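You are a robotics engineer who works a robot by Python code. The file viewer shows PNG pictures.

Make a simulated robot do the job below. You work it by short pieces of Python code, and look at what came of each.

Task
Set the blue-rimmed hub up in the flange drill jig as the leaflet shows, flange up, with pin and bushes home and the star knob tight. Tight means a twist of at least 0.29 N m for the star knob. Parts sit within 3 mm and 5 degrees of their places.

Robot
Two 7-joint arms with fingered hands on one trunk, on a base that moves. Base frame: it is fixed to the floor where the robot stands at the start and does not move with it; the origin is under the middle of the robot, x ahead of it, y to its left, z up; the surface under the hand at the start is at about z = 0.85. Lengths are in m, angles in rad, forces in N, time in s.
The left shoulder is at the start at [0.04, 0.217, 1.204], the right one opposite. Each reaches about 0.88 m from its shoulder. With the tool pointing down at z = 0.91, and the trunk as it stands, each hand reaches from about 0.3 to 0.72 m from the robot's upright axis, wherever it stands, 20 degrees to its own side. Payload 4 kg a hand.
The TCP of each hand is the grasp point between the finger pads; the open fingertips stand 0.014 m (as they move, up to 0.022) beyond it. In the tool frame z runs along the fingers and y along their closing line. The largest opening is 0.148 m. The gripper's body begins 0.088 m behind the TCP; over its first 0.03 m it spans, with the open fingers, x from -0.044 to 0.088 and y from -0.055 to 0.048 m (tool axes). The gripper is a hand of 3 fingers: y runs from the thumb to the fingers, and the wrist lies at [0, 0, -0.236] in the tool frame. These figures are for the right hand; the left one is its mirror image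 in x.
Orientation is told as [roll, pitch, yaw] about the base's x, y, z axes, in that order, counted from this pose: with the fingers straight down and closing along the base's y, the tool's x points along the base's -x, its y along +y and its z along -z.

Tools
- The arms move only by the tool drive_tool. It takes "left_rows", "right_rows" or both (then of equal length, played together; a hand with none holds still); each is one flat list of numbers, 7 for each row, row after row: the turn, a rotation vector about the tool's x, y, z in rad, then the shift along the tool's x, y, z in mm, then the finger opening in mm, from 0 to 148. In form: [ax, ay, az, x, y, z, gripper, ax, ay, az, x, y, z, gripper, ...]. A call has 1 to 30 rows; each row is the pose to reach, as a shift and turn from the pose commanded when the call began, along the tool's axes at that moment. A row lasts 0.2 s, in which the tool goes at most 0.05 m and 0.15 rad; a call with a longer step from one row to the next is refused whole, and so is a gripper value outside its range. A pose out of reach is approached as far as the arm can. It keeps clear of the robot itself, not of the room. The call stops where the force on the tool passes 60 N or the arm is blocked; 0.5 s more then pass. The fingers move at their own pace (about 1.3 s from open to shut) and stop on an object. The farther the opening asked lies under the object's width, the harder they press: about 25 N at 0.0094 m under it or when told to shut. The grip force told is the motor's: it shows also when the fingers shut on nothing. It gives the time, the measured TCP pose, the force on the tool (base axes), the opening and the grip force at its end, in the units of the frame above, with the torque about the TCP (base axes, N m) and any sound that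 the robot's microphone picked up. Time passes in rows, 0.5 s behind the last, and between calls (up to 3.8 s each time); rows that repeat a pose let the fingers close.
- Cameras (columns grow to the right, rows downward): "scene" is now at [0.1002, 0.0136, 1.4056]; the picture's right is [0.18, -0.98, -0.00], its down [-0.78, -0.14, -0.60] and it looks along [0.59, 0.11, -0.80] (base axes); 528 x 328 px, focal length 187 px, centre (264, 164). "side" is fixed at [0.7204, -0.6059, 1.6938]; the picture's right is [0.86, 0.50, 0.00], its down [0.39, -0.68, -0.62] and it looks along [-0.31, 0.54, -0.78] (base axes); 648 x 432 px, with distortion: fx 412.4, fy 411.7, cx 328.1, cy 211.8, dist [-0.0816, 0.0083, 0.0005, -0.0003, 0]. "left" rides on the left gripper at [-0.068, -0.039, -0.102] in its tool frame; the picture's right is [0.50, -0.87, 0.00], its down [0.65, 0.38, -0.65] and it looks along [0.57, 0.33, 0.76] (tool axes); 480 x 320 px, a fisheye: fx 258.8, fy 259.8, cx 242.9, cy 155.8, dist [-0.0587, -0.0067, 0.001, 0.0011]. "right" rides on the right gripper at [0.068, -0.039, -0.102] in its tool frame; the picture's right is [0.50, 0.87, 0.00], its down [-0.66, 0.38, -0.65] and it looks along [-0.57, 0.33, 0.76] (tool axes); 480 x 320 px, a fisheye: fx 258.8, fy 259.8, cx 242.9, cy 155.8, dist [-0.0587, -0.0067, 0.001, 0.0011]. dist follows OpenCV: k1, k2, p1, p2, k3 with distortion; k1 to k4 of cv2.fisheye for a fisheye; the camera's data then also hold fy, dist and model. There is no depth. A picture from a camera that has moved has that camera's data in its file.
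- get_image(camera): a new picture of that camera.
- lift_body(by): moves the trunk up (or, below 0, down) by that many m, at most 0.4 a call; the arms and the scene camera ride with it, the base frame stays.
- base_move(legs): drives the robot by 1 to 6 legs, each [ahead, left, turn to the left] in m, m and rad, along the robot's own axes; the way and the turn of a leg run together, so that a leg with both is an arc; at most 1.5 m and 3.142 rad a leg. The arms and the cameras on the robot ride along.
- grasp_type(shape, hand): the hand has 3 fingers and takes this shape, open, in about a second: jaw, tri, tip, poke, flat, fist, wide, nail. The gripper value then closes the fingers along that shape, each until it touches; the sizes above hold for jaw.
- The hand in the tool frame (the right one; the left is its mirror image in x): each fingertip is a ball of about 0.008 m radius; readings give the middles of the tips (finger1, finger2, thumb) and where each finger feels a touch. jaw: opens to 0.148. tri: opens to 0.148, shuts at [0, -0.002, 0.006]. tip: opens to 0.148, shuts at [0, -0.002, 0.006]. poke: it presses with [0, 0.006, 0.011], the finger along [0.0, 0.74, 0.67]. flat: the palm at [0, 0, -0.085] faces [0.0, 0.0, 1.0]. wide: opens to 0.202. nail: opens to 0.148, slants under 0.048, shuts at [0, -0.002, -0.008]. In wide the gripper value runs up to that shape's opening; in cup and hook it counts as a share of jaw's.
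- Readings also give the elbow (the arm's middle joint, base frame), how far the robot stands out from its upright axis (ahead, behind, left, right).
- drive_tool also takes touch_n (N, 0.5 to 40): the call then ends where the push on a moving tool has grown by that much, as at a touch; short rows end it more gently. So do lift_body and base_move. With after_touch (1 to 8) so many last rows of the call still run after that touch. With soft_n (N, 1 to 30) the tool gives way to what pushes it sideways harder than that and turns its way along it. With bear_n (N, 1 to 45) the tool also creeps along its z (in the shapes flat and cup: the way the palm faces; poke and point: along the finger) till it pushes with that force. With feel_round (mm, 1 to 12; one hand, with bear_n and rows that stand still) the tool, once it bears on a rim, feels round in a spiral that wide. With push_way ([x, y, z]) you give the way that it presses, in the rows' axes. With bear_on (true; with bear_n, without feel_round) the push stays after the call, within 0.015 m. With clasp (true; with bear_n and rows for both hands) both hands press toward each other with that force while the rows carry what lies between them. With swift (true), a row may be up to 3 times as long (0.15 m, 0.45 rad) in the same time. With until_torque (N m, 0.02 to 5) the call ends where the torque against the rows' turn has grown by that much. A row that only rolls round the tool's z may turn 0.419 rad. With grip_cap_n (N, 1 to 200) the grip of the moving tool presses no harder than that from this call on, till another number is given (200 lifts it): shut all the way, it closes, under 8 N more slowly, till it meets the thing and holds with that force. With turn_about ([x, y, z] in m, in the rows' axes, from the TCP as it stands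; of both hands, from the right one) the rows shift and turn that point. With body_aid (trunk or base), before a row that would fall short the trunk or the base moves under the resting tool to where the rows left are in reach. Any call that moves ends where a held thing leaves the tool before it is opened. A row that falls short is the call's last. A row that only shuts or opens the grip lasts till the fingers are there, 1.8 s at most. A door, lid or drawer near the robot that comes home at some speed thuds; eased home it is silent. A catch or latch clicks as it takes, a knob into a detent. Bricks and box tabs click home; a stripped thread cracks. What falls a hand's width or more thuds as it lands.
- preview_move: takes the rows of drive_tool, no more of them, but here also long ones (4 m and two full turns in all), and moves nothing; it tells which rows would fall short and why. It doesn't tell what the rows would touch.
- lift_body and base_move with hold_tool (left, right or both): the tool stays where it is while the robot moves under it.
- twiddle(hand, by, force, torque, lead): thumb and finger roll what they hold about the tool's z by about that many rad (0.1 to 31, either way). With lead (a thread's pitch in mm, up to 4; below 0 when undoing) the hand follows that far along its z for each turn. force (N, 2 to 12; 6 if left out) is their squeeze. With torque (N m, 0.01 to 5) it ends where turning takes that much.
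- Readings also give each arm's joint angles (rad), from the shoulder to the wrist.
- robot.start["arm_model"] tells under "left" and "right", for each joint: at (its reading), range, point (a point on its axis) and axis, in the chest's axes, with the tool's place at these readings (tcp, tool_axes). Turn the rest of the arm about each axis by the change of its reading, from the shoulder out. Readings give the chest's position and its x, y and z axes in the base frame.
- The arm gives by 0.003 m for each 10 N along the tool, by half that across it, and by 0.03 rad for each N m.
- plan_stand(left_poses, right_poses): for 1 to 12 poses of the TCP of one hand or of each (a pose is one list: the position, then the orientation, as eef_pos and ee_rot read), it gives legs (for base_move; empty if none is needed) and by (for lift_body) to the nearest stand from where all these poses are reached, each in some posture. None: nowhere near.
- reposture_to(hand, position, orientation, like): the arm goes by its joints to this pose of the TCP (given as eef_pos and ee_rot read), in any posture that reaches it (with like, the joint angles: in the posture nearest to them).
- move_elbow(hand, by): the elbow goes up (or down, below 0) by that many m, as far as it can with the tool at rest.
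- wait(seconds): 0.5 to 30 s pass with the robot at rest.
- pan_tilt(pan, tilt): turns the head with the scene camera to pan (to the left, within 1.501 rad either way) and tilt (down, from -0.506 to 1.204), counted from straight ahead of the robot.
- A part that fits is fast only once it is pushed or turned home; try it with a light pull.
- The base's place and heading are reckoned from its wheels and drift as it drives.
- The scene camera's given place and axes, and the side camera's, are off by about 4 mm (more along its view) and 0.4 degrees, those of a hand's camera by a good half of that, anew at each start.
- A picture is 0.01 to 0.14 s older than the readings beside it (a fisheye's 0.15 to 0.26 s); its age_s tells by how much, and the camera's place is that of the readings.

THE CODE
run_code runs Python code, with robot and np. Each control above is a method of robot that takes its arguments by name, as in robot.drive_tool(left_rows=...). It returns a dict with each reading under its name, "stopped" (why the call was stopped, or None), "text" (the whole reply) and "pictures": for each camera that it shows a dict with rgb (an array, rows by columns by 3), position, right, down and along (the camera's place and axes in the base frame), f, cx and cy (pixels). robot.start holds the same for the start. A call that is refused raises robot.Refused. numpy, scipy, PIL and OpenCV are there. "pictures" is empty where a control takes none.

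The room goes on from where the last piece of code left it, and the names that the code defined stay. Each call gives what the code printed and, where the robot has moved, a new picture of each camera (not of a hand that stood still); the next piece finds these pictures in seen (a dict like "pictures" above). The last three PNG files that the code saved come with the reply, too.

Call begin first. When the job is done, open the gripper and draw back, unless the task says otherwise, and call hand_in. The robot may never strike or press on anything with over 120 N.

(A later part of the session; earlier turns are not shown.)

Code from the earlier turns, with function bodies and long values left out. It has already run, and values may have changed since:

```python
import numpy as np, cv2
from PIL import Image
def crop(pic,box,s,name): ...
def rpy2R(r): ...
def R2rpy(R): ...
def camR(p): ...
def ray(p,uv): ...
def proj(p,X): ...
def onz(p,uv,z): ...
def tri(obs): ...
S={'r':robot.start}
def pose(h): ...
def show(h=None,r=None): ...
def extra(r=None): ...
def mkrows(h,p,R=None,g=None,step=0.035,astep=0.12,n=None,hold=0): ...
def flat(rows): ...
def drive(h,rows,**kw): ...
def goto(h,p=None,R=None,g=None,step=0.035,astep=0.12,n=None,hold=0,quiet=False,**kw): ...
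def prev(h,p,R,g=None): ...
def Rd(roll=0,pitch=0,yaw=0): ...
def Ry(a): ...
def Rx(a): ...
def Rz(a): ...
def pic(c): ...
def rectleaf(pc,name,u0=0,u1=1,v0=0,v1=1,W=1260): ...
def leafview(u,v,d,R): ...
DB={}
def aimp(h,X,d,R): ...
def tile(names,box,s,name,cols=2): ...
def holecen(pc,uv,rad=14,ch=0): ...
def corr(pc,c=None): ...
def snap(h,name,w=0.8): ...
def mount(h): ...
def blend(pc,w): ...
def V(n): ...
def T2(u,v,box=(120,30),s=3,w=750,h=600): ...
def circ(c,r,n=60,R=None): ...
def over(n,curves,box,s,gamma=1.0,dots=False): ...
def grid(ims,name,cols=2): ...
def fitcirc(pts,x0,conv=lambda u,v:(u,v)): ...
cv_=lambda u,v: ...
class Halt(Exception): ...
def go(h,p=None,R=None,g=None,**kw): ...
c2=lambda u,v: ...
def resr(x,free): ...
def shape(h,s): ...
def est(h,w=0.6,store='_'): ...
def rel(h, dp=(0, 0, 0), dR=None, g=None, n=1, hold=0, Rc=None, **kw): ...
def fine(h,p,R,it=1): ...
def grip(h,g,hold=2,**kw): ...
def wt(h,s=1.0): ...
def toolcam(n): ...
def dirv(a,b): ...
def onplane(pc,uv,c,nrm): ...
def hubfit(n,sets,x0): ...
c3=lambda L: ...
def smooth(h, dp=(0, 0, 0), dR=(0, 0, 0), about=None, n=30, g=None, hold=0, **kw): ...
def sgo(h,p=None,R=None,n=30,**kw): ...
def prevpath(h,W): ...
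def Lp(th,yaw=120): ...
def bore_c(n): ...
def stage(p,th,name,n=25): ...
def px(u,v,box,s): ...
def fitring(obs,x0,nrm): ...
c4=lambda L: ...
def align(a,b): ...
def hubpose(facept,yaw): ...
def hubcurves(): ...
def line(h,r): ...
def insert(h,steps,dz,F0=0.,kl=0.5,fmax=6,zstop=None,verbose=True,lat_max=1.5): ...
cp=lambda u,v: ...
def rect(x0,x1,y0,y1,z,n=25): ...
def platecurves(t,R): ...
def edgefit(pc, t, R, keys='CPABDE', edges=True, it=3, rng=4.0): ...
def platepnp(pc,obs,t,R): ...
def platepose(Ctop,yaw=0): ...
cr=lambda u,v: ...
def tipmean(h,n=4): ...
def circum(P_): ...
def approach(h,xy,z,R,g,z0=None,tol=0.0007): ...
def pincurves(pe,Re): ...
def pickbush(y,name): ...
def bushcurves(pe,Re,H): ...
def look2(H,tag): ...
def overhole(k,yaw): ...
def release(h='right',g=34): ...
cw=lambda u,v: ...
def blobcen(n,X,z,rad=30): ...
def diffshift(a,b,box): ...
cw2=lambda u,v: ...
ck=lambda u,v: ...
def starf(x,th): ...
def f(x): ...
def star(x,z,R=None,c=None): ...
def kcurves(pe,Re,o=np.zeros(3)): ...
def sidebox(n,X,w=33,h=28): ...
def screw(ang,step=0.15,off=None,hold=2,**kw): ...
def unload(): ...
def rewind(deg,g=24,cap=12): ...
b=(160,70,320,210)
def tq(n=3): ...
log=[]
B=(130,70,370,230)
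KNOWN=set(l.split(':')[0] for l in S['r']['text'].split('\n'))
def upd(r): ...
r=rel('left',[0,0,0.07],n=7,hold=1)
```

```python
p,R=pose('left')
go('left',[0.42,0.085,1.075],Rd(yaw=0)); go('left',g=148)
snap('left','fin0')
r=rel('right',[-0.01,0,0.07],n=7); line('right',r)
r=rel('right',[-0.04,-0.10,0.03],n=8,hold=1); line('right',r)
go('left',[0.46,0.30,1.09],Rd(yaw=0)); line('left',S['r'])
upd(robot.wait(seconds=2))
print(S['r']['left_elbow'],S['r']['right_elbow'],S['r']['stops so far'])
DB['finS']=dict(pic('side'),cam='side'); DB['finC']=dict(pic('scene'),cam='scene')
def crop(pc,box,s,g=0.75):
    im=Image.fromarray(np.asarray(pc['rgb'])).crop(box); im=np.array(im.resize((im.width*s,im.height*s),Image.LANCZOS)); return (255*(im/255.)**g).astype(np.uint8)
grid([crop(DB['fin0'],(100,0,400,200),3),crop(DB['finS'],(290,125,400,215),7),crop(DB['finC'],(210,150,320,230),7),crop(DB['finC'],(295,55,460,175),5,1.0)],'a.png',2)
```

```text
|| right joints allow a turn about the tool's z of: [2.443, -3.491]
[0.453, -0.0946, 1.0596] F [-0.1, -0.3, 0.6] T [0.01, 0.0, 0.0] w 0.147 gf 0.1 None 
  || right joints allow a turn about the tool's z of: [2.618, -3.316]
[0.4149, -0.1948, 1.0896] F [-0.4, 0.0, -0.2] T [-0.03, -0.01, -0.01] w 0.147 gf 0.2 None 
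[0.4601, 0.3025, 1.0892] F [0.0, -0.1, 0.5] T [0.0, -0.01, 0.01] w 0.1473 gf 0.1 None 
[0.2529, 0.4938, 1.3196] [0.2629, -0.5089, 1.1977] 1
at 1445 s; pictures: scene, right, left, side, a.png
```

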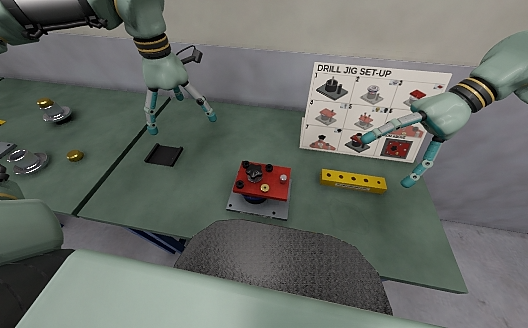

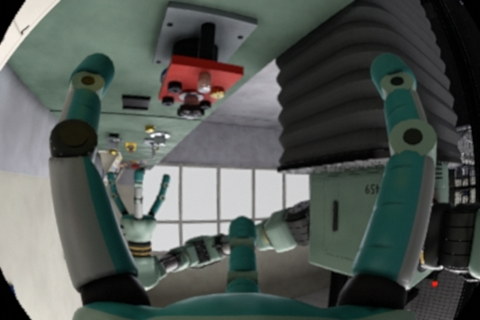

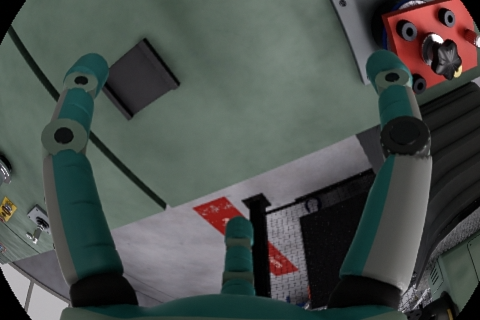

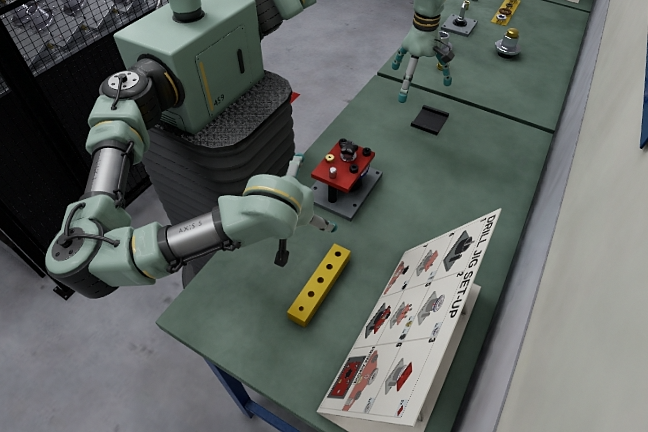

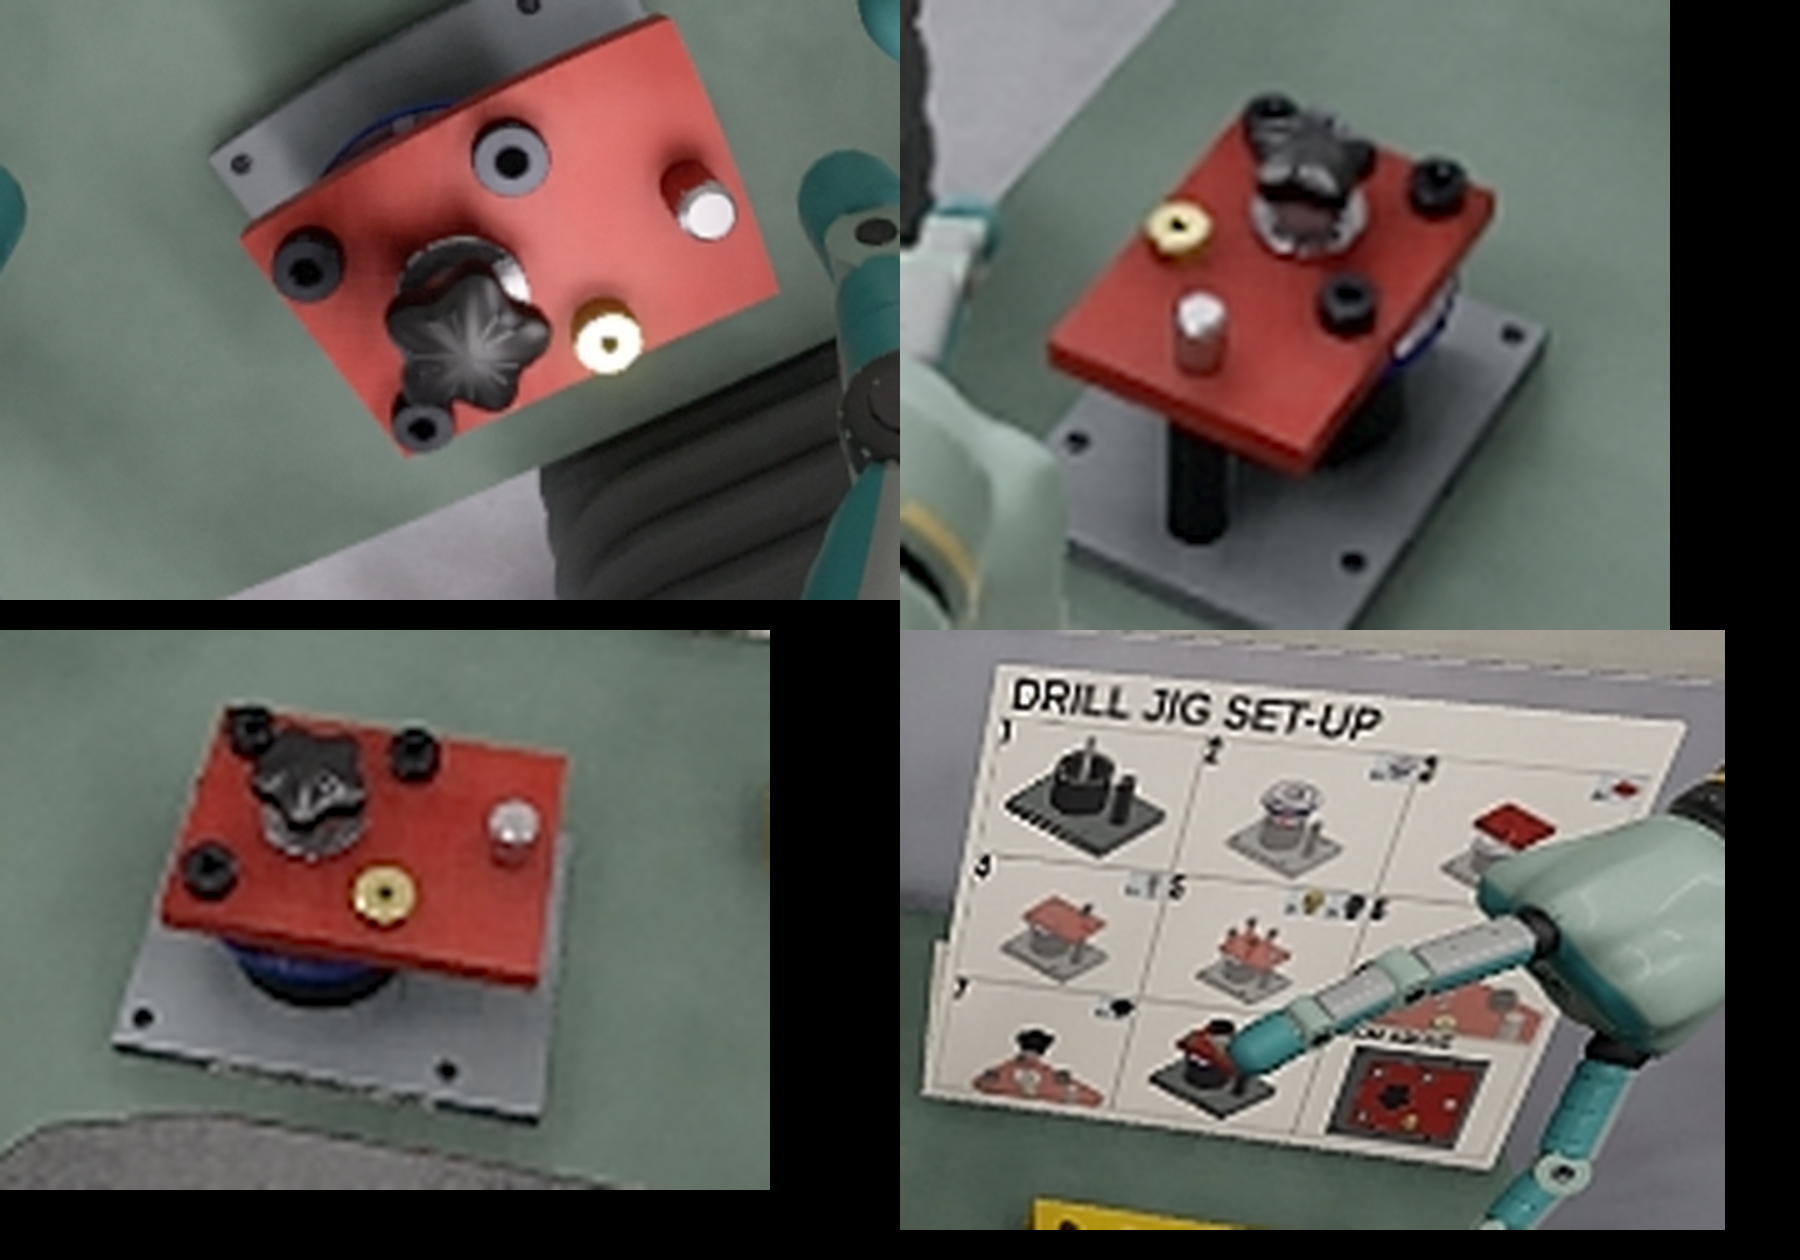

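Request:
hand_in()

```text
Handed in.
```

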